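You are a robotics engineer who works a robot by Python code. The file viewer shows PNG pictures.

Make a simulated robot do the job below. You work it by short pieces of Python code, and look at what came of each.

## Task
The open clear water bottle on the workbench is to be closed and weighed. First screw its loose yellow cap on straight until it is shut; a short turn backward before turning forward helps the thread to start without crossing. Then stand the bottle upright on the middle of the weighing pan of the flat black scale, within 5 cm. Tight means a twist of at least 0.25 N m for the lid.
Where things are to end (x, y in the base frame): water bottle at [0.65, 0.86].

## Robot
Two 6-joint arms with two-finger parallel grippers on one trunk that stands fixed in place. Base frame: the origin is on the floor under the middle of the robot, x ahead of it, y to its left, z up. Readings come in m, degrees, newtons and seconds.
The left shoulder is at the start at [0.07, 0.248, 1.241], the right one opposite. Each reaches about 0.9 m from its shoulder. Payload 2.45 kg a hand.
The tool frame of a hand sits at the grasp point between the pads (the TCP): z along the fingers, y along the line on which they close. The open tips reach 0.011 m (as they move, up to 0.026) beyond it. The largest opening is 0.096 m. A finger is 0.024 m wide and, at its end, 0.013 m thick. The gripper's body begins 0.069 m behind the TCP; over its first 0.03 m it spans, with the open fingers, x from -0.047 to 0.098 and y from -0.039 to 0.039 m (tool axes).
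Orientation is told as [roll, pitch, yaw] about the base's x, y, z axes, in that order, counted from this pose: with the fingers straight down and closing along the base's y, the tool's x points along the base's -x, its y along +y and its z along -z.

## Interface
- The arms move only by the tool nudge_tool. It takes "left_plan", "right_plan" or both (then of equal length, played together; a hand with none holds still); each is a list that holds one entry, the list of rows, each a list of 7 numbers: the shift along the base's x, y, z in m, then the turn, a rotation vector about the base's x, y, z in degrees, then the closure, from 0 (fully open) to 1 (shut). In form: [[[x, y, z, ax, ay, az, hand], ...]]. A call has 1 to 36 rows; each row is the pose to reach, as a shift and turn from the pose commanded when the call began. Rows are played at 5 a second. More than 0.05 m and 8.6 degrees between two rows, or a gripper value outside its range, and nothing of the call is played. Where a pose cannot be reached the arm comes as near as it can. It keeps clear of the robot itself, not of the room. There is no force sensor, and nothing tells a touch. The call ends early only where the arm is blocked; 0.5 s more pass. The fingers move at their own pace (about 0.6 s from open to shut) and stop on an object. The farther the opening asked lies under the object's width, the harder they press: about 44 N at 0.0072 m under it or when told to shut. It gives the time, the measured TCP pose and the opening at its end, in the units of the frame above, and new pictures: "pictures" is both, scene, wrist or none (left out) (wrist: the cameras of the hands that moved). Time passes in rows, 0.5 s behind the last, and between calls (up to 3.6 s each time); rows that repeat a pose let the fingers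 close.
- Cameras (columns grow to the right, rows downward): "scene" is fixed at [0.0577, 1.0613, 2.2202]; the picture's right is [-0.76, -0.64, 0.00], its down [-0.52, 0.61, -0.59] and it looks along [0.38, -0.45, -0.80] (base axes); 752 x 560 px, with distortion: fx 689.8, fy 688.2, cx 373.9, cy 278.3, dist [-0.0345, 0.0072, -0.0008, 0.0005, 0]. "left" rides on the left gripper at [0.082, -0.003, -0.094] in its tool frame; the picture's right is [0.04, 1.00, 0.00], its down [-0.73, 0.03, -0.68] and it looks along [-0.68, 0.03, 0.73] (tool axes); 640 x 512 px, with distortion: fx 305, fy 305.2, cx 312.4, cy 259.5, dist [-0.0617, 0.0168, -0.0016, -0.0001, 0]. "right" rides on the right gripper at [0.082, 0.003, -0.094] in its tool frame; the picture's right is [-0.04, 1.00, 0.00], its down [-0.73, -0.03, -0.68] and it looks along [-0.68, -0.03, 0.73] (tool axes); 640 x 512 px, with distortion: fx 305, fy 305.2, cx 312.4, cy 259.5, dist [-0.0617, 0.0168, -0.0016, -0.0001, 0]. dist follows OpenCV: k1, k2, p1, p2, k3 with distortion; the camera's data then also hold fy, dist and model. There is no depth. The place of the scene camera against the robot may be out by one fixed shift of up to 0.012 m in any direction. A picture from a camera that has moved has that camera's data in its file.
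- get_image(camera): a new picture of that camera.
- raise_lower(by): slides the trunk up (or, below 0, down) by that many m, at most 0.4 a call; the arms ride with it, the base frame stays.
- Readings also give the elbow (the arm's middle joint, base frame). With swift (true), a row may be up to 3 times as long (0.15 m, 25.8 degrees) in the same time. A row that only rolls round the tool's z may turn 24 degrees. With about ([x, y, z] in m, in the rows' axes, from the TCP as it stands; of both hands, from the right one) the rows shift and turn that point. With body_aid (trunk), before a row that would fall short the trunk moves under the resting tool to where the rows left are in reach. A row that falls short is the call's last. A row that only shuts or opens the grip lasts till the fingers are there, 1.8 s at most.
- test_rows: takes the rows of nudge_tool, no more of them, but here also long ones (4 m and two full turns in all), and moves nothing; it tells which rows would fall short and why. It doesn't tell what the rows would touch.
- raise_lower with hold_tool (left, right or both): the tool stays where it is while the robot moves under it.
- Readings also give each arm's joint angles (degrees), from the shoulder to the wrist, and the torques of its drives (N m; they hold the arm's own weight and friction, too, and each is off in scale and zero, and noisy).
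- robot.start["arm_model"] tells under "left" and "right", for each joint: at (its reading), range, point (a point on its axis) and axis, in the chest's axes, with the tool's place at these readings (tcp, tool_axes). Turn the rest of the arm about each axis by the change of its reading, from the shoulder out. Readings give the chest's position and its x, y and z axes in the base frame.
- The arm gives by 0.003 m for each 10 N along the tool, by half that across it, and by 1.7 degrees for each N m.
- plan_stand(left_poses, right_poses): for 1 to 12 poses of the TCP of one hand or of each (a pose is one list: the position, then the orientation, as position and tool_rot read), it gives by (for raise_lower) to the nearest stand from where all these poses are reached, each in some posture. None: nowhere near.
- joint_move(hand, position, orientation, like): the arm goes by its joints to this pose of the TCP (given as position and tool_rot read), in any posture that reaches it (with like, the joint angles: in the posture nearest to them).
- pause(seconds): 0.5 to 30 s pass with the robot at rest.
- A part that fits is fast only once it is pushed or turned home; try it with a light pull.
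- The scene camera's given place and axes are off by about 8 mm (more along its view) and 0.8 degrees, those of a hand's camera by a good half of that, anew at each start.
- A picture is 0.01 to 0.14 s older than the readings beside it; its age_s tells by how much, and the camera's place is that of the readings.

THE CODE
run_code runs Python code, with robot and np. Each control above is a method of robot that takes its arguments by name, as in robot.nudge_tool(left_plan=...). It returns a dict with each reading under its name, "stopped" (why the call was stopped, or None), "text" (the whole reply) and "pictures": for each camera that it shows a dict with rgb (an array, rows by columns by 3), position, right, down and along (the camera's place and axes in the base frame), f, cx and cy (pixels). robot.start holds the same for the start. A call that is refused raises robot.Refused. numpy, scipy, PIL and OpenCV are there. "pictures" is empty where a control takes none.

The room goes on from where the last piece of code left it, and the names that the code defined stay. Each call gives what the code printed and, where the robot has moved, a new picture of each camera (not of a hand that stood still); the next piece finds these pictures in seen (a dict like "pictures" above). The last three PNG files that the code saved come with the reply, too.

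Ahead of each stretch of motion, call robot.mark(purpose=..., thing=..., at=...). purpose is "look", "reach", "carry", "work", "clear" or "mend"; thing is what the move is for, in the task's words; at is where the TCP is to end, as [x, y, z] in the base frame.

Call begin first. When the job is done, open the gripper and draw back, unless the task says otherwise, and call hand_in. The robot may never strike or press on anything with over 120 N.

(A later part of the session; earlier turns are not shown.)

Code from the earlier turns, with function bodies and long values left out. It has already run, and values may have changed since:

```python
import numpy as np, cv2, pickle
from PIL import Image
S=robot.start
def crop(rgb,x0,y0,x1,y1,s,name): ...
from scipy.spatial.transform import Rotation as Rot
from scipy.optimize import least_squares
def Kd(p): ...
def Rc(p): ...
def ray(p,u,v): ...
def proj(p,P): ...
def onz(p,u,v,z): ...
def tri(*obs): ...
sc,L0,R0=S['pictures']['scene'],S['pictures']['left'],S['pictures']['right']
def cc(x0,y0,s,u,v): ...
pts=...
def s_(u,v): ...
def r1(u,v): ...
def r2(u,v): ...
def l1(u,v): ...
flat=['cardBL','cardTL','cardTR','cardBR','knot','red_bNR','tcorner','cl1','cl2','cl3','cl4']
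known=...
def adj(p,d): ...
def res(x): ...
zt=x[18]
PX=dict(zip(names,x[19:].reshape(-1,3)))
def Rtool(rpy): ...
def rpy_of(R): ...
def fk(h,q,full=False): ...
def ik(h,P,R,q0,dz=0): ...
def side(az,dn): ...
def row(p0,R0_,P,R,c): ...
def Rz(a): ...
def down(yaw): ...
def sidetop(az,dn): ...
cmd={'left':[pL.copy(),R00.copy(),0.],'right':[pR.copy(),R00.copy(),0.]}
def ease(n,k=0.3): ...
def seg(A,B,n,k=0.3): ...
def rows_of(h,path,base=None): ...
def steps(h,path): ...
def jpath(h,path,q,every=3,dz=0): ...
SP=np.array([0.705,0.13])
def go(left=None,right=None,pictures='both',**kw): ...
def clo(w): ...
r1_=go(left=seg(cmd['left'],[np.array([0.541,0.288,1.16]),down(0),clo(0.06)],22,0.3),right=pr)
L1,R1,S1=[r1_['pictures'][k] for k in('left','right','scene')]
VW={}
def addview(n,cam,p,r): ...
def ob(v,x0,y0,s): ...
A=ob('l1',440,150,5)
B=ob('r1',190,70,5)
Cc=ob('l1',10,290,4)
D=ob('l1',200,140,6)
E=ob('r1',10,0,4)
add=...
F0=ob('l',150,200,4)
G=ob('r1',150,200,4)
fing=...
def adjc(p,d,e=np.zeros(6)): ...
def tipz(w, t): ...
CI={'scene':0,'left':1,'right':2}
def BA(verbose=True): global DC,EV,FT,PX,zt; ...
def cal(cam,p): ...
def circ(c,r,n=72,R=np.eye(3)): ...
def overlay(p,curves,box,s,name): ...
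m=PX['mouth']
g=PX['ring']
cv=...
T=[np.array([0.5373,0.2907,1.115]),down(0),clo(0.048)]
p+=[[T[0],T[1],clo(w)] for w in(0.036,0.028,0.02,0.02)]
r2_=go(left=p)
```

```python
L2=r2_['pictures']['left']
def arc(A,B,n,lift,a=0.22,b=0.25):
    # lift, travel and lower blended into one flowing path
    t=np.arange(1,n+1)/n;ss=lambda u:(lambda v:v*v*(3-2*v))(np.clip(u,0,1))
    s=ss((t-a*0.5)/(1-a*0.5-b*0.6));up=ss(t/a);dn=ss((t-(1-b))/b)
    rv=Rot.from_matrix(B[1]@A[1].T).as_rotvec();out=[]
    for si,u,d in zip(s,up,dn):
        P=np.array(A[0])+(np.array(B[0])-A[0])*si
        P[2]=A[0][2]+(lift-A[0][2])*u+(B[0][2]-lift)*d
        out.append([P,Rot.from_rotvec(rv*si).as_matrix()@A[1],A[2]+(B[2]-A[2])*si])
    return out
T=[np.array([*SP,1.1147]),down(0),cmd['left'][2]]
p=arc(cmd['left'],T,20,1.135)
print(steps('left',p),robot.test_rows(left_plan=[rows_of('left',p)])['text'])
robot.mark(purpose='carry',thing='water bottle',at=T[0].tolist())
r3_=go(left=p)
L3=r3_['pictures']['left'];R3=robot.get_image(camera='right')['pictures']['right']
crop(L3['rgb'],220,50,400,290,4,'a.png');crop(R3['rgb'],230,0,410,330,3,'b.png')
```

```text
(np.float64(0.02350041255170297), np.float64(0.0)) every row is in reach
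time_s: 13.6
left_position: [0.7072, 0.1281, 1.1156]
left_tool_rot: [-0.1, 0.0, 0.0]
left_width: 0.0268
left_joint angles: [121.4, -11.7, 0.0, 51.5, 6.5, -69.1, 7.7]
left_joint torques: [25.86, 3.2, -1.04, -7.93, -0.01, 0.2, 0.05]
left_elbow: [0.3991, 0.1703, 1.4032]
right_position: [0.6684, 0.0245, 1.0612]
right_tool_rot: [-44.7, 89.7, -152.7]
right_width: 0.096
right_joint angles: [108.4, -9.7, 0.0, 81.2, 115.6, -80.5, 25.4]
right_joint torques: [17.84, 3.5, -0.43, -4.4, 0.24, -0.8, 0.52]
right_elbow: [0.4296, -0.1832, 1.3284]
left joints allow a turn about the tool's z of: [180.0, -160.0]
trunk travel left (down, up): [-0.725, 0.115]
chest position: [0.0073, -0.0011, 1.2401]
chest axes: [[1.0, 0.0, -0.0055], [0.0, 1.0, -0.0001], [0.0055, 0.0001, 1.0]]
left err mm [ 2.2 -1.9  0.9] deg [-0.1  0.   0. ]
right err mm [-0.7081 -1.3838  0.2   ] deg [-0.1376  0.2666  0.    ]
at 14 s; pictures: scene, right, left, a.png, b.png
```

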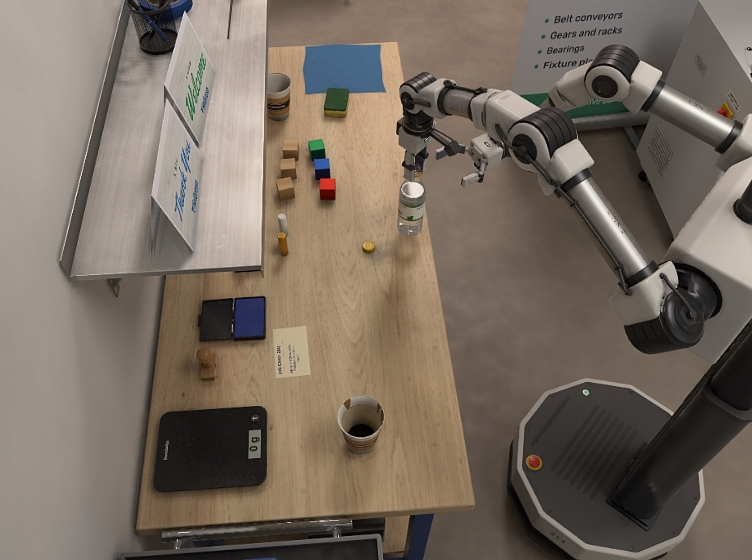

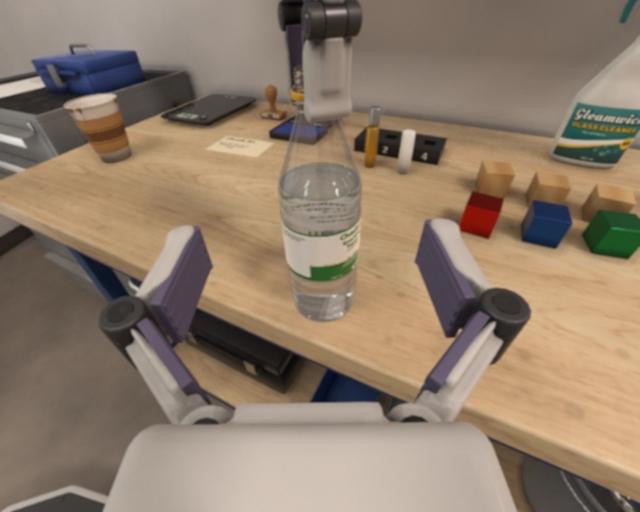

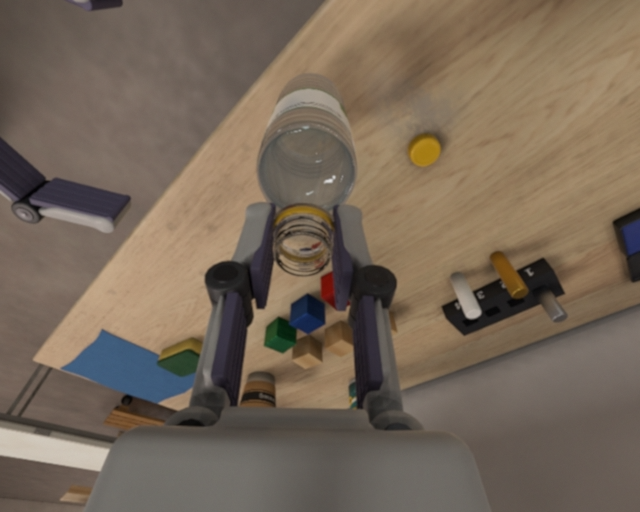

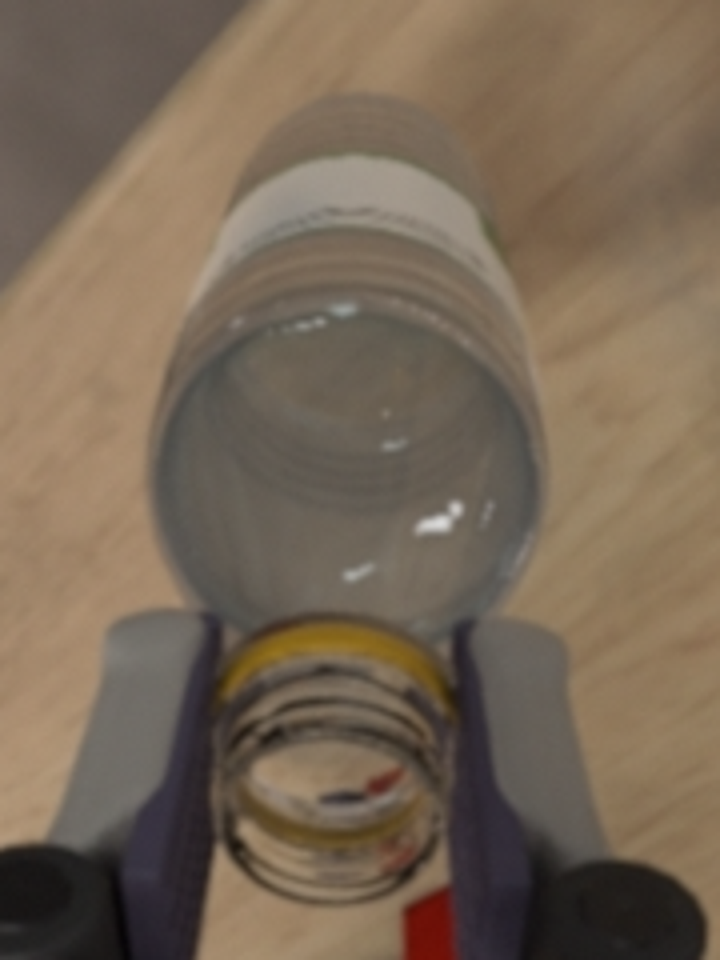

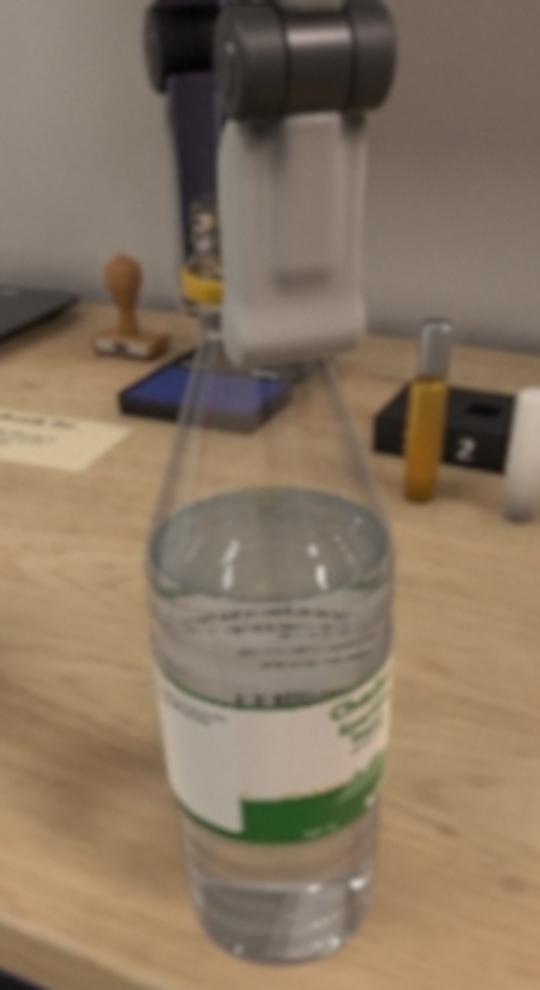

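```python
def gray(p): return cv2.cvtColor(p['rgb'],cv2.COLOR_RGB2GRAY).astype(np.float32)
print('right shift',cv2.phaseCorrelate(gray(R1)[90:260,370:640],gray(R3)[90:260,370:640]), R1['position'],R3['position'],R1['along'],R3['along'])
def refine(pa,uva,pb,P,half=7,nrm=np.array([0,0,1.])):
    # warp a patch of view a (plane through P) into view b and align it
    u0=proj(pb,P)[0];g=np.mgrid[-half-5:half+6,-half-5:half+6][::-1].reshape(2,-1).T+np.round(u0)
    K,d=Kd(pb);xy=cv2.undistortPoints(g.reshape(-1,1,2).astype(float),K,d)[:,0];r=np.c_[xy,np.ones(len(xy))]@Rc(pb)
    o=np.array(pb['position']);W=o+r*(((P-o)@nrm)/(r@nrm))[:,None]
    ua=proj(pa,W)+(np.array(uva)-proj(pa,P)[0]);n=2*half+11
    T=cv2.remap(gray(pa),ua[:,0].reshape(n,n).astype(np.float32),ua[:,1].reshape(n,n).astype(np.float32),cv2.INTER_CUBIC)[5:-5,5:-5]
    c=np.round(u0).astype(int)
    if min(c)<half+6 or c[0]>=pb['rgb'].shape[1]-half-6 or c[1]>=pb['rgb'].shape[0]-half-6: return None,0
    I=gray(pb)[c[1]-half-5:c[1]+half+6,c[0]-half-5:c[0]+half+6]
    M=cv2.matchTemplate(I,T,cv2.TM_CCOEFF_NORMED);j,i=np.unravel_index(M.argmax(),M.shape)
    if not(0<i<10 and 0<j<10): return None,0
    dx=(M[j,i-1]-M[j,i+1])/(2*(M[j,i-1]-2*M[j,i]+M[j,i+1]));dy=(M[j-1,i]-M[j+1,i])/(2*(M[j-1,i]-2*M[j,i]+M[j+1,i]))
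    return u0+[i-5+dx,j-5+dy],M.max()
def autoadd(n,src='l1',keys=('cardBL','cardTL','cardTR','cardBR','knot','cl1','cl2','tcorner','cap','wpeg','opeg','stamp')):
    cam,p,_=VW[n]
    for k in keys:
        oa=[o for o in pts[k] if o[0]==src]
        if not oa: continue
        uv,q=refine(cal(VW[src][0],VW[src][1]),oa[0][1:],cal(cam,p),PX[k],half=13 if k=='cap' else 7)
        if uv is not None and q>0.9:
            pts[k]=[o for o in pts[k] if o[0]!=n]+[(n,*uv)];print(k,uv,uv-proj(cal(cam,p),PX[k])[0],round(float(q),3))
addview('l2','left',L2,r2_);addview('l3','left',L3,r3_)
autoadd('l2');autoadd('l3')
H=ob('l2',220,130,6)
fing+=[('l2','left',r2_,1,-1,*H(333,443)[1:]),('l2','left',r2_,1,1,*H(681,453)[1:])]
pts['mouth'].append(H(500,750));
crop(L3['rgb'],390,120,570,340,5,'a.png');crop(L3['rgb'],20,180,220,400,5,'b.png')
```

```text
right shift ((-0.7321881307695435, -0.6355395552031098), 0.9961891254377954) [ 0.6451 -0.0646  1.144 ] [ 0.6446 -0.0671  1.1432] [ 0.1958  0.705  -0.6816] [ 0.1968  0.7063 -0.68  ]
cardBL [587.5942 224.4401] [ 0.8241 -0.6509] 0.991
cardTL [494.4469 274.3532] [ 0.7161 -0.2607] 0.998
cardTR [470.7906 247.1131] [ 0.7814 -0.2325] 0.99
cardBR [570.5748 187.4567] [ 1.0718 -0.5593] 0.99
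cl1 [ 65.2174 369.7518] [ 0.6979 -1.0178] 0.996
cl2 [ 35.6553 397.6704] [ 0.7248 -0.3831] 0.988
stamp [609.2449 322.0024] [ 1.155  -0.6815] 0.959
cl1 [101.6102 328.4021] [-0.2625  0.3041] 0.992
cl2 [ 60.5447 368.8314] [-0.3304  1.2243] 0.974
tcorner [ 32.1588 360.1075] [-0.6303  0.9651] 0.985
cap [426.9679 150.2898] [1.0795 0.7867] 0.916
at 14 s; pictures: a.png, b.png
```

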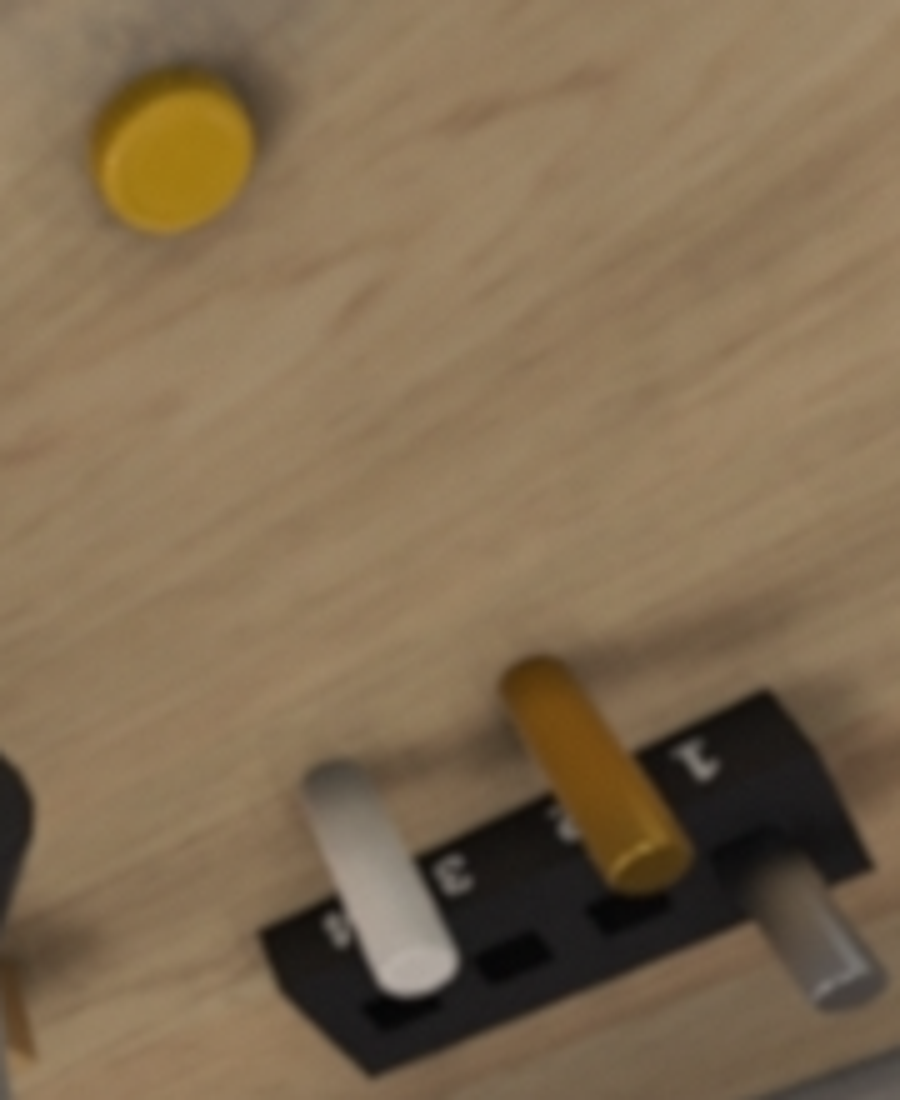

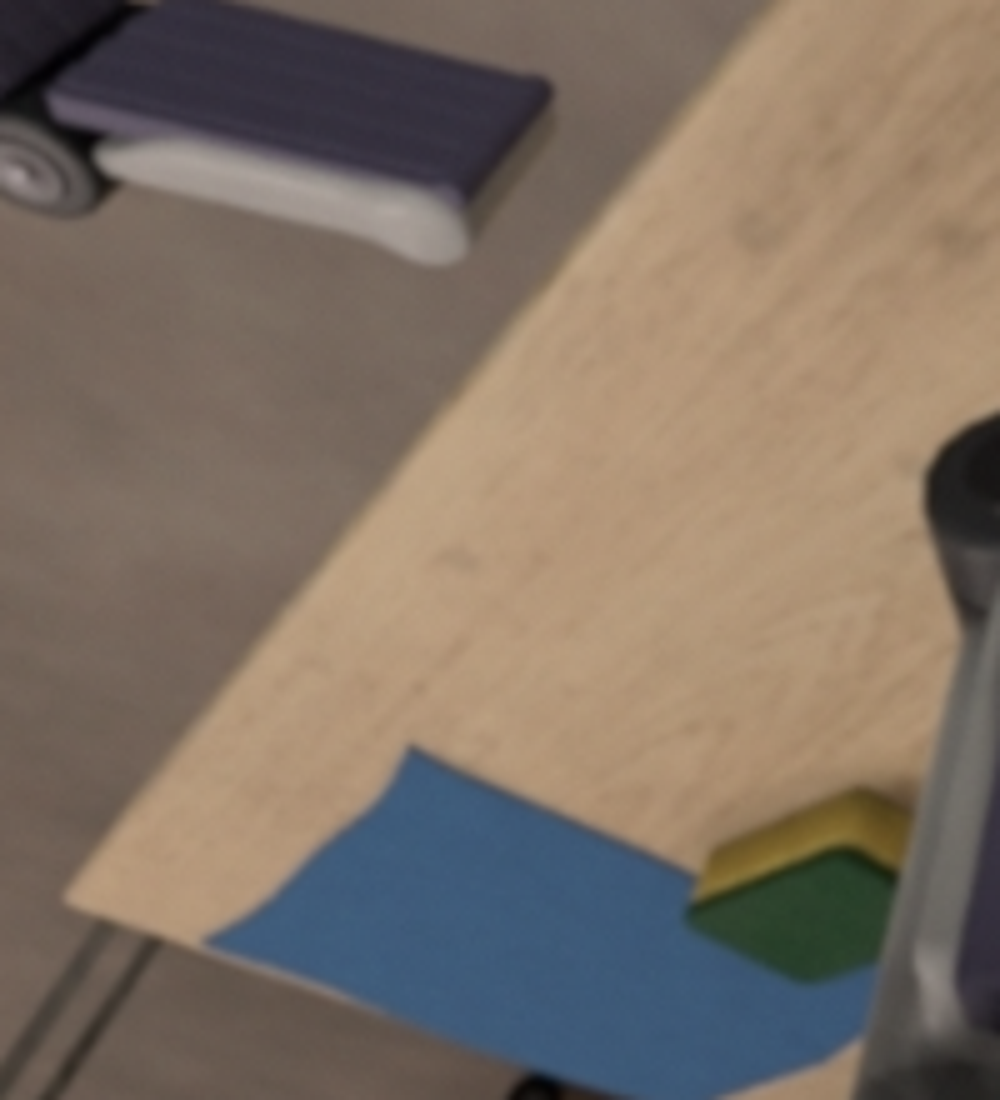

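```python
J=ob('l3',390,120,5);K_=ob('l3',20,180,5)
pts['cap']=[o for o in pts['cap'] if o[0]!='l3']+[J(176,162)]
pts['wpeg'].append(J(419,972));pts['opeg'].append(J(650,867))
addview('r3','right',R3,r3_);autoadd('r3','r1')
fing+=[('l3','right',r3_,-1,1,*K_(553,88)[1:]),('l3','right',r3_,1,1,*K_(462,195)[1:])]
BA()
def toolpose(r,h): return np.array(r[h+'_position']),Rtool(r[h+'_tool_rot'])
P2,Q2=toolpose(r2_,'left');P3,Q3=toolpose(r3_,'left')
mt=Q2.T@(onz(cal('left',L2),*H(500,750)[1:],1.110)-P2);print('mouth in tool',mt);m3=P3+Q3@mt;print('mouth now',m3)
b=m3[:2]
cv=[circ([*b,1.110],0.0125),circ([*b,1.0993],0.016),circ([*b,1.0953],0.016),circ([*b,1.03],0.0315),circ([*b,0.96],0.0315),circ([*b,0.90],0.028)]
overlay(cal('right',R3),cv,(250,50,390,330),4,'a.png');overlay(cal('left',L3),cv,(240,60,380,290),5,'b.png')
Pr,Qr=toolpose(r3_,'right');print('bottle in right tool',Qr.T@(np.array([*b,1.015])-Pr))
```

```text
cardBL [227.4289 135.2941] [ 1.4576 -0.4417] 0.951
cardTL [273.9199 142.7932] [-0.3105  0.4703] 0.993
cardTR [255.8849 156.7116] [0.5706 0.0038] 0.995
cardBR [205.9701 149.2865] [1.3503 0.427 ] 0.975
wpeg [409.0154 131.5405] [ 1.0411 -0.5029] 0.986
opeg [372.6208 127.7308] [0.4117 0.0869] 0.953
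stamp [270.4944  90.2186] [ 0.4765 -1.4597] 0.979
cost 110.31358478346965 320 127 max 4.902822048269202
scene [6.5827 4.887  2.4695] [ 0.0306  0.3254 -0.4184]
left [ 5.2525 -3.9563 -2.8999] [-0.2024 -0.5257  0.1438]
right [-1.5848 -3.1873 -3.2941] [ 0.1914  0.1982 -0.2948]
table 0.8998660204475163 0.0007908079845769898 finger [0.0119 0.024  0.0252] [0.0001 0.0003 0.0005]
cap [0.7419 0.2465 0.9109] [0.5589 0.5122 0.8238]
ring [0.5368 0.2906 1.0972] [0.356  0.341  0.5306]
mouth [0.5375 0.2904 1.1098] [0.3338 0.2814 0.4181]
mouth in tool [-0.0004  0.001   0.005 ]
mouth now [0.7076 0.1291 1.1106]
bottle in right tool [-0.0458  0.0051  0.1118]
at 14 s; pictures: a.png, b.png
```

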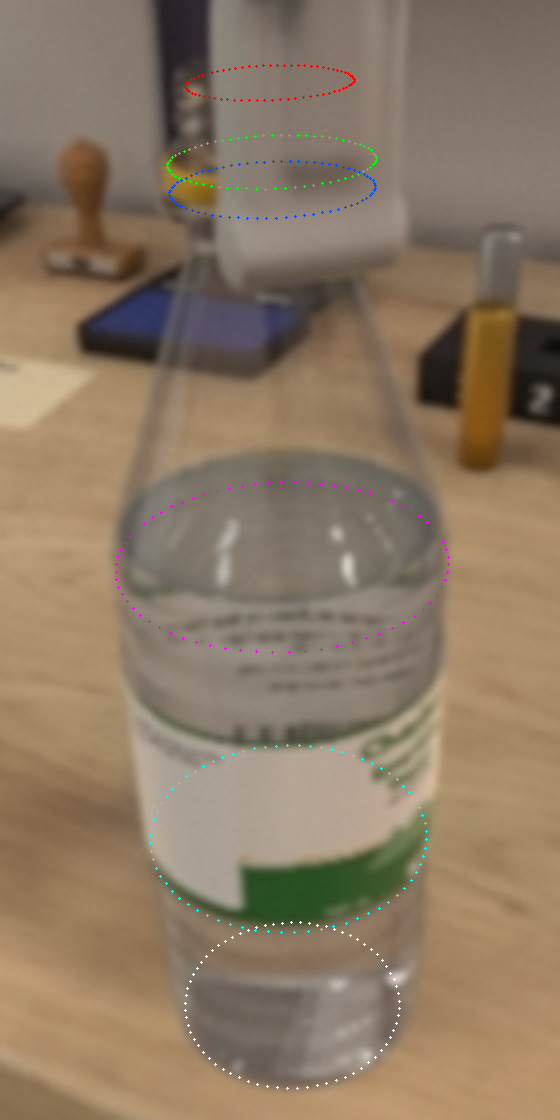

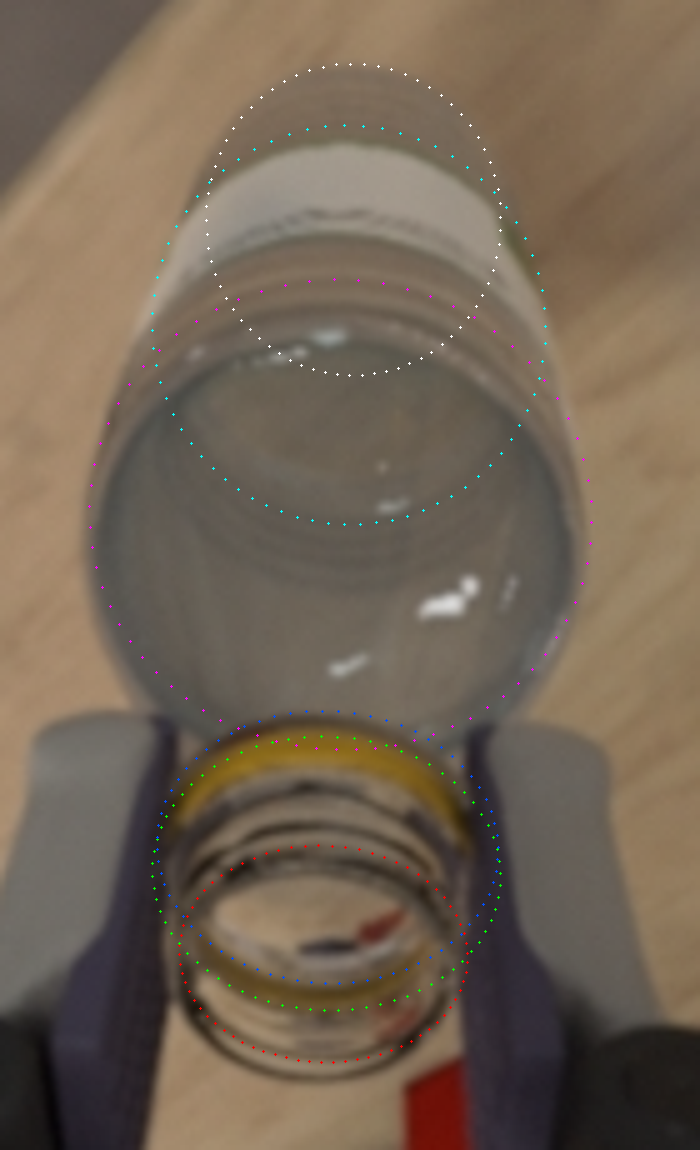

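```python
def rounded(W,rad):
    W=[np.array(w,float) for w in W];out=[W[0]]
    for i in range(1,len(W)-1):
        a,b,c=W[i-1],W[i],W[i+1];r=rad[i-1] if hasattr(rad,'__len__') else rad
        la,lc=np.linalg.norm(a-b),np.linalg.norm(c-b)
        p0=b+(a-b)/la*min(r,la*(0.9 if i==1 else .5));p2=b+(c-b)/lc*min(r,lc*(0.9 if i==len(W)-2 else .5))
        for t in np.linspace(0,1,20): out.append((1-t)**2*p0+2*t*(1-t)*b+t*t*p2)
    out.append(W[-1]);return np.array(out)
sstep=lambda u:(lambda v:v*v*(3-2*v))(np.clip(u,0,1))
def via(A,W,Rf,cf,n,rad=0.04,k=0.3,rw=(0,1),cw=(0,1),rv=None):
    C_=rounded([A[0]]+list(W),rad);d=np.r_[0,np.cumsum(np.linalg.norm(np.diff(C_,axis=0),axis=1))];out=[]
    rv=Rot.from_matrix(Rf@A[1].T).as_rotvec() if rv is None else rv
    for i,s in enumerate(ease(n,k)):
        t=(i+1)/n;P=np.array([np.interp(s*d[-1],d,C_[:,j]) for j in range(3)])
        out.append([P,Rot.from_rotvec(rv*sstep((t-rw[0])/(rw[1]-rw[0]))).as_matrix()@A[1],A[2]+(cf-A[2])*sstep((t-cw[0])/(cw[1]-cw[0]))])
    return out
cl=cmd['left'];cr=cmd['right']
errL=P3-cl[0]
capP=PX['cap'].copy()
A_=[cl[0],cl[1],clo(0.05)]
hov=np.array([capP[0]-0.002,capP[1]+0.0005,0.965])
pl=[[cl[0],cl[1],clo(0.036)],A_]+via(A_,[[*cl[0][:2],1.158],[*hov[:2],1.15],hov],down(0),clo(0.05),20,rad=[0.025,0.04],k=0.25)
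tg=cr[0]+Qr@np.array([-0.0488,0.0050,0.1098])
pr=[cr]+seg(cr,[tg,cr[1],0.],10,0.4)+[[tg,cr[1],clo(w)] for w in(0.082,0.071,0.064,0.0585)]
pr+= [pr[-1]]*(len(pl)-len(pr))
for a in pl: print(a[0],end=' ')
print(tg,steps('left',pl),steps('right',pr))
t=robot.test_rows(left_plan=[rows_of('left',pl)],right_plan=[rows_of('right',pr)])['text'];print(t)
if t.startswith('every'):
    robot.mark(purpose='reach',thing='yellow cap (left hand), water bottle (right hand)',at=[float(capP[0]),float(capP[1]),0.927])
    r4_=go(left=pl,right=pr)
    L4,R4=r4_['pictures']['left'],r4_['pictures']['right']
    crop(L4['rgb'],220,140,400,280,6,'a.png')
```

```text
[0.705  0.13   1.1147] [0.705  0.13   1.1147] [0.705  0.13   1.1178] [0.705  0.13   1.1269] [0.7052 0.1307 1.1409] [0.7082 0.1406 1.1545] [0.7137 0.1591 1.156 ] [0.7194 0.1782 1.1547] [0.7251 0.1973 1.1534] [0.7308 0.2163 1.1517] [0.736  0.2338 1.1441] [0.7392 0.2445 1.1279] [0.7399 0.247  1.1082] [0.7399 0.247  1.0883] [0.7399 0.247  1.0683] [0.7399 0.247  1.0484] [0.7399 0.247  1.0284] [0.7399 0.247  1.0088] [0.7399 0.247  0.9911] [0.7399 0.247  0.9771] [0.7399 0.247  0.9681] [0.7399 0.247  0.965 ] [0.7076 0.1286 1.0118] (np.float64(0.019952249772094754), np.float64(0.0)) (np.float64(0.016954855261141974), np.float64(0.0))
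every row is in reach
time_s: 19.1
left_position: [0.7404, 0.2476, 0.965]
left_tool_rot: [-0.1, 0.0, 0.0]
left_width: 0.0505
left_joint angles: [102.4, -0.1, 0.0, 39.9, 0.1, -62.2, 0.1]
left_joint torques: [27.3, 0.82, -0.99, -6.89, -0.03, 0.03, 0.01]
left_elbow: [0.4421, 0.2463, 1.2934]
right_position: [0.7086, 0.1295, 1.0127]
right_tool_rot: [-18.2, 89.9, -126.1]
right_width: 0.0606
right_joint angles: [94.6, -18.2, 0.0, 55.4, 120.3, -69.2, 33.5]
right_joint torques: [18.91, 1.43, -1.05, -5.48, 0.43, -1.03, 0.37]
right_elbow: [0.4287, -0.132, 1.2397]
left joints allow a turn about the tool's z of: [170.0, -170.0]
right joints allow a turn about the tool's z of: [130.0, -200.0]
trunk travel left (down, up): [-0.725, 0.115]
chest position: [0.0069, 0.0013, 1.2402]
chest axes: [[1.0, 0.0, -0.0054], [0.0, 1.0, -0.0007], [0.0054, 0.0007, 1.0]]
left err mm [0.4916 0.6007 0.    ] deg [-0.1  0.   0. ]
right err mm [1.0346 0.853  0.9264] deg [-0.0807  0.059   0.1   ]
at 19 s; pictures: scene, right, left, a.png
```

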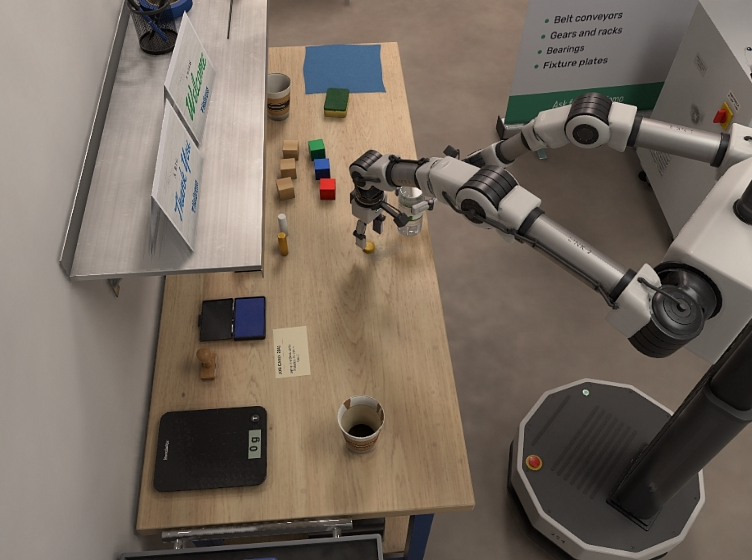

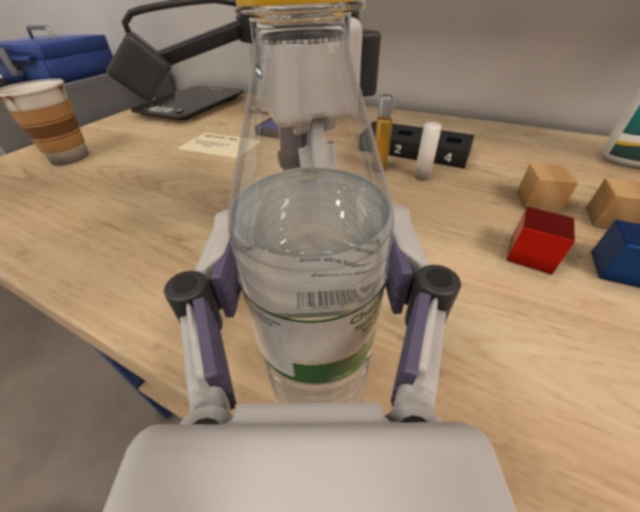

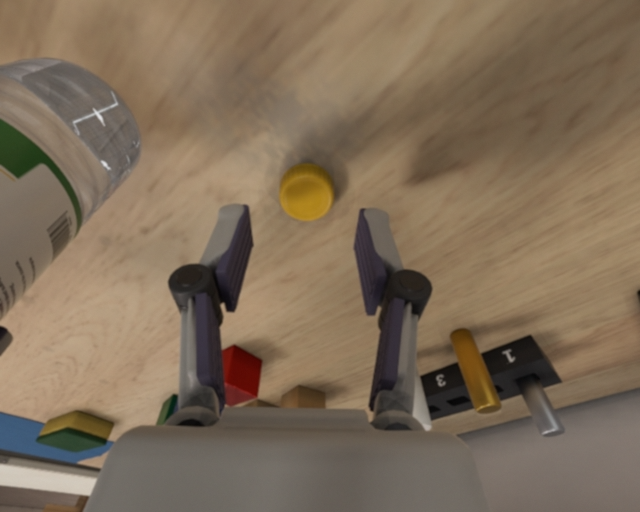

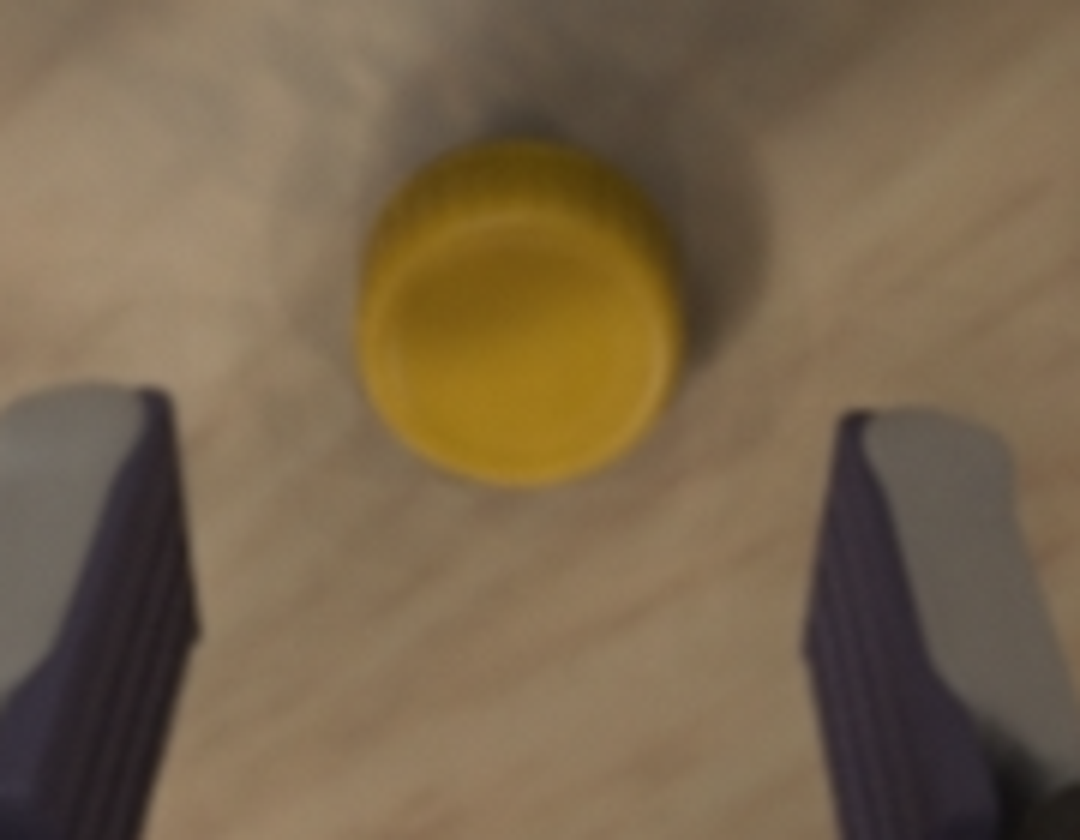

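```python
from scipy.spatial import ConvexHull
from scipy.ndimage import map_coordinates, gaussian_filter
addview('l4','left',L4,r4_);addview('r4','right',R4,r4_)
M_=ob('l4',220,140,6)
fing+=[('l4','left',r4_,1,-1,*M_(171,392)[1:]),('l4','left',r4_,-1,-1,*M_(201,634)[1:]),('l4','left',r4_,1,1,*M_(839,413)[1:]),('l4','left',r4_,-1,1,*M_(802,648)[1:])]
pts['cap'].append(M_(520,346))
autoadd('l4','l3',('wpeg','opeg'));autoadd('r4','r1',('cardBL','cardTR','cardBR','wpeg','opeg','red_bNR','red_tNR','red_tFR'))
def tipz(w,t): return np.interp(w,[0.0,0.033,0.05,0.06,0.096],[t[1]-0.0005,t[1],0.45*t[0]+0.55*t[1]+0.0002,t[0],0.011])
BA()
def yel(p):
    a=p['rgb'].astype(float)**2.2;return (a[...,0]*0.3+a[...,1]*0.7-a[...,2]*1.7)/(a.sum(2).mean()/3)
def yedge(p,c,r0,r1,angs=np.arange(0,360,6)):
    a=p['rgb'].astype(float);Y=gaussian_filter((a[...,0]+a[...,1])/2-a[...,2]*1.5,0.4);out=[]
    for t in np.radians(angs):
        rr=np.arange(r0,r1,0.1);u=c[0]+rr*np.cos(t);v=c[1]+rr*np.sin(t);y=map_coordinates(Y,[v,u],order=3)
        g=np.gradient(gaussian_filter(y,5));i=g.argmin();out.append((u[i],v[i]))
    return np.array(out)
def sil_res(cam,E,c,r,h,R=np.eye(3),ch=0.001):
    n=R[:,2]
    uv=proj(cam,np.r_[circ(c,r,120,R),circ(c+n*(h-ch),r,120,R),circ(c+n*h,r-ch,120,R)]);eq=ConvexHull(uv).equations
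    return (E@eq[:,:2].T+eq[:,2]).max(1)
def vcam(v): return adjc(VW[v][1],DC[VW[v][0]],EV.get(v,np.zeros(6)))
ED={}
for v,r0,r1x in(('l1',6,16),('l3',11,23),('l4',20,36),('r1',6,17)):
    ED[v]=yedge(VW[v][1],proj(vcam(v),PX['cap']-[0,0,.0055])[0],r0,r1x)
f=lambda x:np.concatenate([sil_res(vcam(v),ED[v],np.array([x[0],x[1],x[4]]),x[2],x[3]) for v in ED])
o=least_squares(f,[*PX['cap'][:2],0.015,0.011,0.9],x_scale=0.001,loss='soft_l1',f_scale=0.5,diff_step=None);print(o.x,np.std(o.fun))
capr,caph=o.x[2:4]
c4=cal('left',L4)
o4=least_squares(lambda x:sil_res(c4,ED['l4'],np.array([x[0],x[1],0.9]),x[2],x[3]),[*PX['cap'][:2],0.015,0.011],x_scale=0.001,loss='soft_l1',f_scale=0.5);print(o4.x,np.std(o4.fun))
P4,Q4=toolpose(r4_,'left');print('cap base in tool',Q4.T@(np.array([*o4.x[:2],0.9])-P4))
overlay(c4,[circ([*o4.x[:2],0.9],o4.x[2]),circ([*o4.x[:2],0.9+o4.x[3]],o4.x[2]-0.001)],(260,150,350,235),10,'a.png')
```

```text
cardBL [205.3349 131.8125] [ 0.7149 -1.2975] 0.975
cardBR [176.6046 148.6094] [-0.0707 -0.386 ] 0.972
wpeg [431.6438 125.1521] [-1.1084 -1.5622] 0.98
red_bNR [506.6035 259.0833] [-1.1728 -3.3479] 0.914
cost 127.45353021698618 350 139 max 5.23856807311008
scene [ 8.0505  3.8828 -1.0765] [-0.0235  0.2513 -0.4113]
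left [ 4.8451 -4.0447 -3.0911] [-0.256  -0.4315  0.1447]
right [-1.6662 -3.1372 -3.3972] [ 0.1811  0.2293 -0.2908]
table 0.899683018411061 0.0007483112482934817 finger [0.0119 0.0239 0.0254] [0.0001 0.0003 0.0004]
cap [0.7422 0.2477 0.9104] [0.4973 0.3899 0.7646]
ring [0.5367 0.2907 1.0972] [0.3443 0.3345 0.5322]
mouth [0.5374 0.2904 1.1098] [0.3227 0.2697 0.4165]
[0.7421 0.2475 0.015  0.012  0.8995] 0.4630956885306886
[0.7416 0.2484 0.015  0.0123] 0.4129939054130156
cap base in tool [-0.0012  0.0009  0.065 ]
at 19 s; pictures: a.png
```

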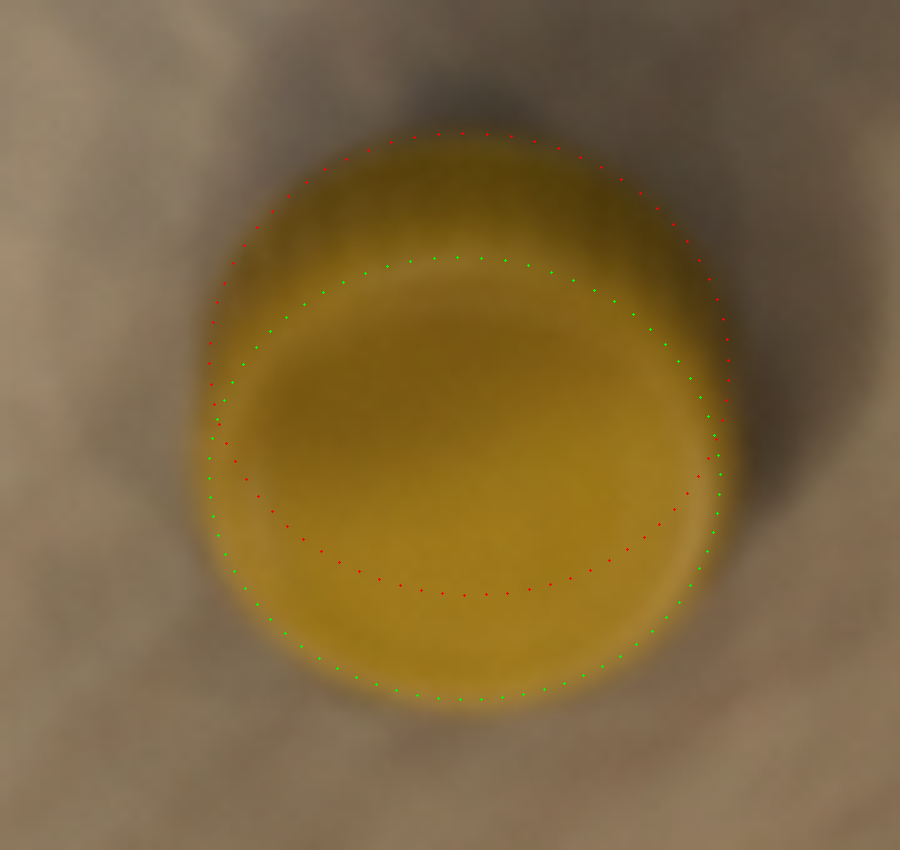

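```python
cl=cmd['left'];cr=cmd['right']
T=[np.array([cl[0][0]+0.0013,cl[0][1]+0.0007,0.9268]),down(0),clo(0.043)]
pl=seg(cl,T,6,0.45)+[[T[0],T[1],clo(w)] for w in(0.036,0.030,0.024,0.024)]
pr=[[cr[0],cr[1],clo(0.055)]]*len(pl)
robot.mark(purpose='reach',thing='yellow cap',at=T[0].tolist())
r5_=go(left=pl,right=pr)
L5,R5=r5_['pictures']['left'],r5_['pictures']['right']
crop(L5['rgb'],240,170,370,280,8,'a.png')
```

```text
time_s: 22.7
left_position: [0.7434, 0.2476, 0.9268]
left_tool_rot: [-0.2, 0.0, 0.0]
left_width: 0.0312
left_joint angles: [96.8, -0.1, 0.0, 34.4, 0.1, -62.1, 0.1]
left_joint torques: [26.56, -0.42, -0.79, -7.04, -0.06, 0.01, 0.07]
left_elbow: [0.449, 0.2487, 1.2519]
right_position: [0.7081, 0.129, 1.0128]
right_tool_rot: [-15.5, 89.9, -123.4]
right_width: 0.0594
right_joint angles: [94.9, -18.2, 0.0, 55.9, 120.4, -69.4, 33.3]
right_joint torques: [20.65, 1.3, -1.28, -6.43, 0.48, -1.14, 0.51]
right_elbow: [0.4273, -0.1337, 1.241]
left joints allow a turn about the tool's z of: [170.0, -170.0]
right joints allow a turn about the tool's z of: [130.0, -200.0]
trunk travel left (down, up): [-0.725, 0.115]
chest position: [0.0072, 0.0015, 1.2402]
chest axes: [[1.0, 0.0, -0.0056], [0.0, 1.0, -0.0009], [0.0056, 0.0009, 1.0]]
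left err mm [ 2.1916 -0.0993  0.    ] deg [-0.2  0.   0. ]
right err mm [0.5346 0.353  1.0264] deg [-0.0834  0.0551  0.1   ]
at 23 s; pictures: scene, left, a.png
```

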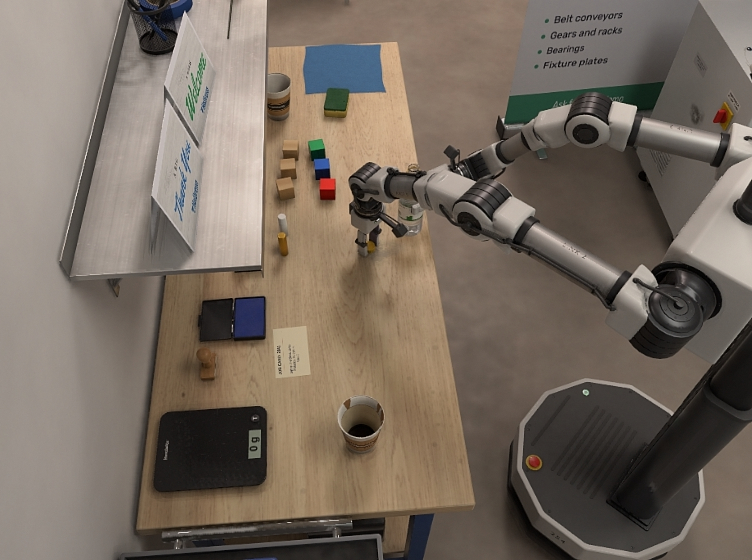

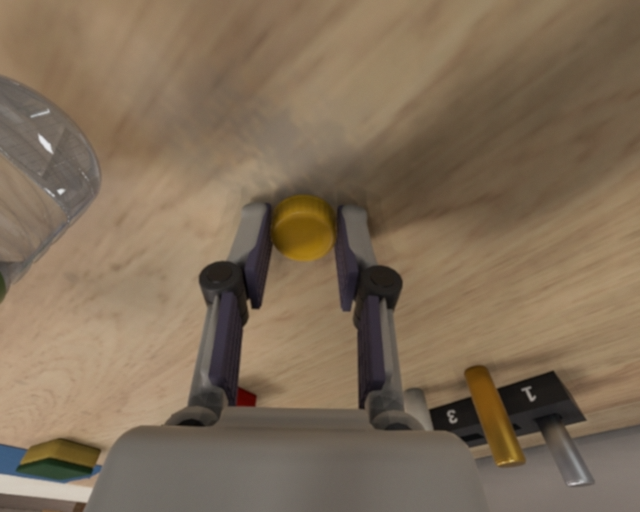

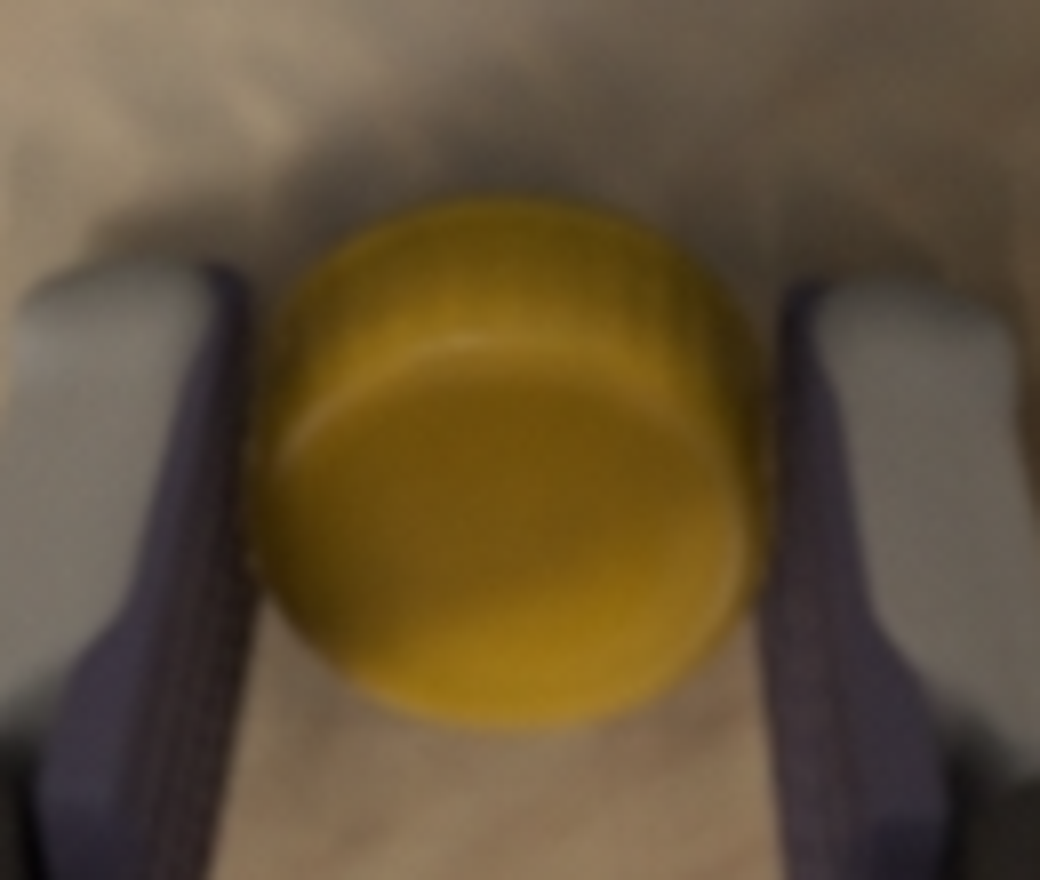

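```python
addview('l5','left',L5,r5_)
N_=ob('l5',240,170,8)
fing+=[('l5','left',r5_,1,-1,*N_(246,268)[1:]),('l5','left',r5_,1,1,*N_(786,284)[1:])]
def intool(cam,P,Q):
    q=dict(cam);q['position']=Q.T@(np.array(cam['position'])-P)
    for k in('right','down','along'): q[k]=Q.T@np.array(cam[k])
    return q
# nominal left camera in the tool frame, averaged over the views
ct=[intool(VW[v][1],*toolpose(VW[v][2],'left')) for v in VW if VW[v][0]=='left']
for c in ct: print(c['position'],c['right'],c['along'])
CT0=dict(ct[0])
for k in('position','right','down','along'): CT0[k]=np.mean([c[k] for c in ct],0)
CT=adjc(CT0,DC['left'])
E5=yedge(L5,(303.5,227.5),26,40)
Rdn=np.diag([-1.,1,-1])
o5=least_squares(lambda x:sil_res(CT,E5,np.array([x[0],x[1],0.0268]),x[2],x[3],Rdn),[0,0,0.015,0.012],x_scale=0.001,loss='soft_l1',f_scale=0.5);print('cap in tool',o5.x,np.std(o5.fun))
print('pad corners',proj(CT,[[0.0119,-0.0156,0.0254],[0.0119,0.0156,0.0254]]),N_(246,268),N_(786,284))
overlay({**CT,'rgb':L5['rgb']},[circ([*o5.x[:2],0.0268],o5.x[2]),circ([*o5.x[:2],0.0268-o5.x[3]],o5.x[2]-.001)],(260,180,350,275),10,'a.png')
cl=cmd['left']
hv=np.array([0.7058,0.1302,1.172])
pl=via(cl,[[cl[0][0]-0.004,cl[0][1],1.165],hv],down(45),cl[2],20,rad=[0.05],k=0.3,rw=(0.55,1.0))
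for a in pl: print(a[0],rpy_of(a[1])[2].round(1))
print(steps('left',pl),robot.test_rows(left_plan=[rows_of('left',pl)])['text'])
```

```text
[ 0.0832 -0.0033 -0.0928] [ 0.0418  0.9991 -0.0014] [-0.6801  0.0296  0.7325]
[ 0.0836 -0.004  -0.0928] [0.0416 0.9991 0.0002] [-0.678   0.0282  0.7346]
[ 0.0822 -0.0025 -0.093 ] [ 0.0423  0.9991 -0.    ] [-0.6772  0.0287  0.7352]
[ 0.0825 -0.0027 -0.0943] [0.039  0.9992 0.0004] [-0.6784  0.0262  0.7342]
[ 0.0834 -0.0026 -0.0923] [0.0402 0.9992 0.0008] [-0.6802  0.0267  0.7326]
[ 0.0827 -0.0032 -0.0929] [ 0.04    0.9992 -0.0016] [-0.6777  0.0283  0.7348]
cap in tool [0.002  0.0001 0.0148 0.0128] 0.6320340312438757
pad corners [[269.6984 203.8027]
 [338.3896 205.8822]] ('l5', 270.3125, 203.0625) ('l5', 337.8125, 205.0625)
[0.7412 0.2477 0.9297] 0.0
[0.741  0.2477 0.9381] 0.0
[0.7408 0.2477 0.9514] 0.0
[0.7405 0.2477 0.9687] 0.0
[0.7402 0.2477 0.9889] 0.0
[0.7398 0.2477 1.0106] 0.0
[0.7394 0.2477 1.0325] 0.0
[0.7391 0.2477 1.0544] 0.0
[0.7387 0.2477 1.0763] 0.0
[0.7383 0.2477 1.0981] 0.0
[0.7379 0.2476 1.12  ] 0.0
[0.7364 0.2431 1.1413] 1.5
[0.7326 0.2301 1.1582] 5.7
[0.7273 0.2107 1.1664] 11.7
[0.7218 0.1899 1.1684] 18.8
[0.7166 0.1705 1.1696] 26.2
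[0.7121 0.1538 1.1706] 33.3
[0.7087 0.141  1.1714] 39.3
[0.7065 0.1329 1.1718] 43.5
[0.7058 0.1302 1.172 ] 45.0
(np.float64(0.021901535343643225), np.float64(7.469135802469137)) every row is in reach
at 23 s; pictures: scene, a.png
```

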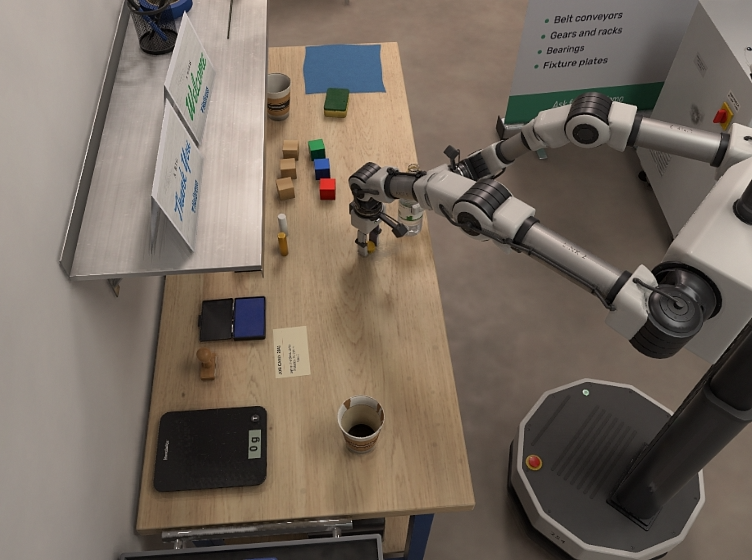

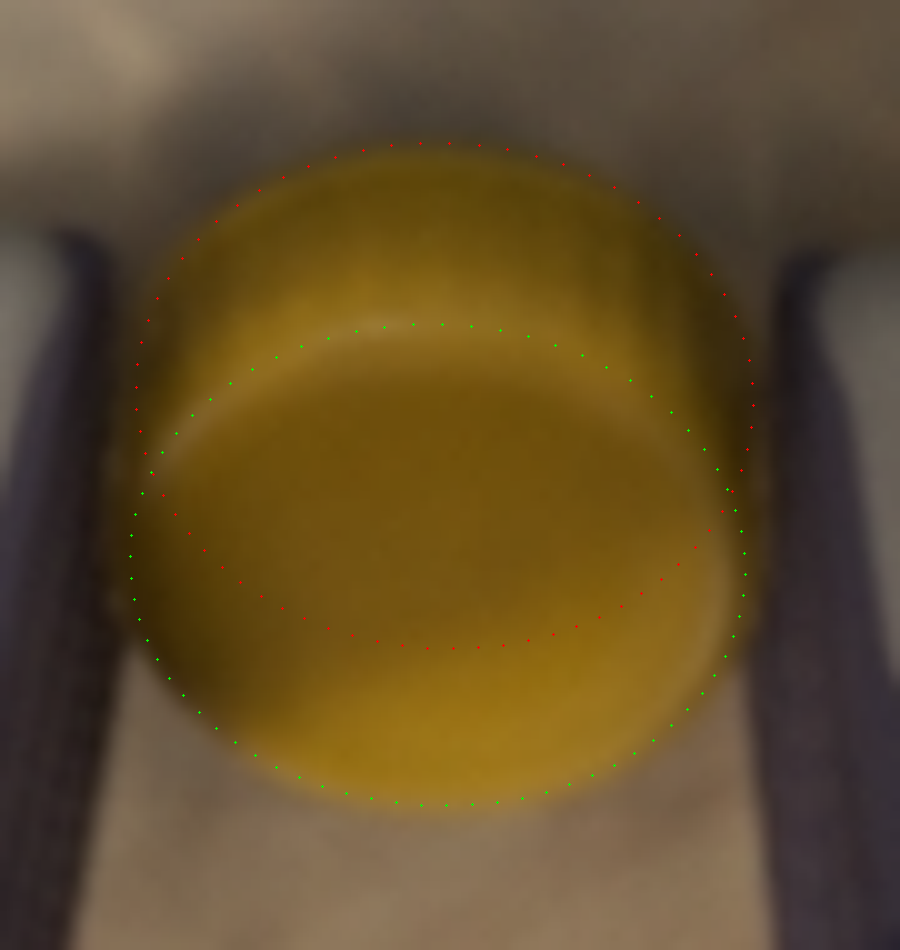

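```python
robot.mark(purpose='carry',thing='yellow cap',at=[0.707,0.130,1.130])
r6_=go(left=pl)
L6=r6_['pictures']['left'];R6=robot.get_image(camera='right')['pictures']['right']
crop(L6['rgb'],240,130,380,280,7,'a.png');crop(R6['rgb'],200,0,420,130,5,'b.png')
```

```text
time_s: 27.8
left_position: [0.7062, 0.1304, 1.1712]
left_tool_rot: [-0.1, 0.2, 45.0]
left_width: 0.0312
left_joint angles: [124.4, -11.1, 0.0, 47.3, 6.6, -76.4, 52.6]
left_joint torques: [23.57, 3.27, -0.84, -7.56, -0.06, -0.02, 0.11]
left_elbow: [0.3926, 0.1747, 1.4227]
right_position: [0.7072, 0.1285, 1.0126]
right_tool_rot: [-31.9, 89.8, -139.9]
right_width: 0.0594
right_joint angles: [94.8, -18.2, 0.0, 55.9, 120.3, -69.4, 33.4]
right_joint torques: [20.89, 2.36, -0.9, -5.91, 0.64, -1.29, 0.41]
right_elbow: [0.4273, -0.1337, 1.241]
left joints allow a turn about the tool's z of: [220.0, -120.0]
trunk travel left (down, up): [-0.725, 0.115]
chest position: [0.007, 0.001, 1.2402]
chest axes: [[1.0, 0.0, -0.0055], [0.0, 1.0, -0.0005], [0.0055, 0.0005, 1.0]]
left err mm [ 0.4  0.2 -0.8] deg [-0.2121  0.0707  0.0002]
right err mm [-0.3654 -0.147   0.8264] deg [-0.1288  0.153   0.    ]
at 28 s; pictures: scene, right, left, a.png, b.png
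```

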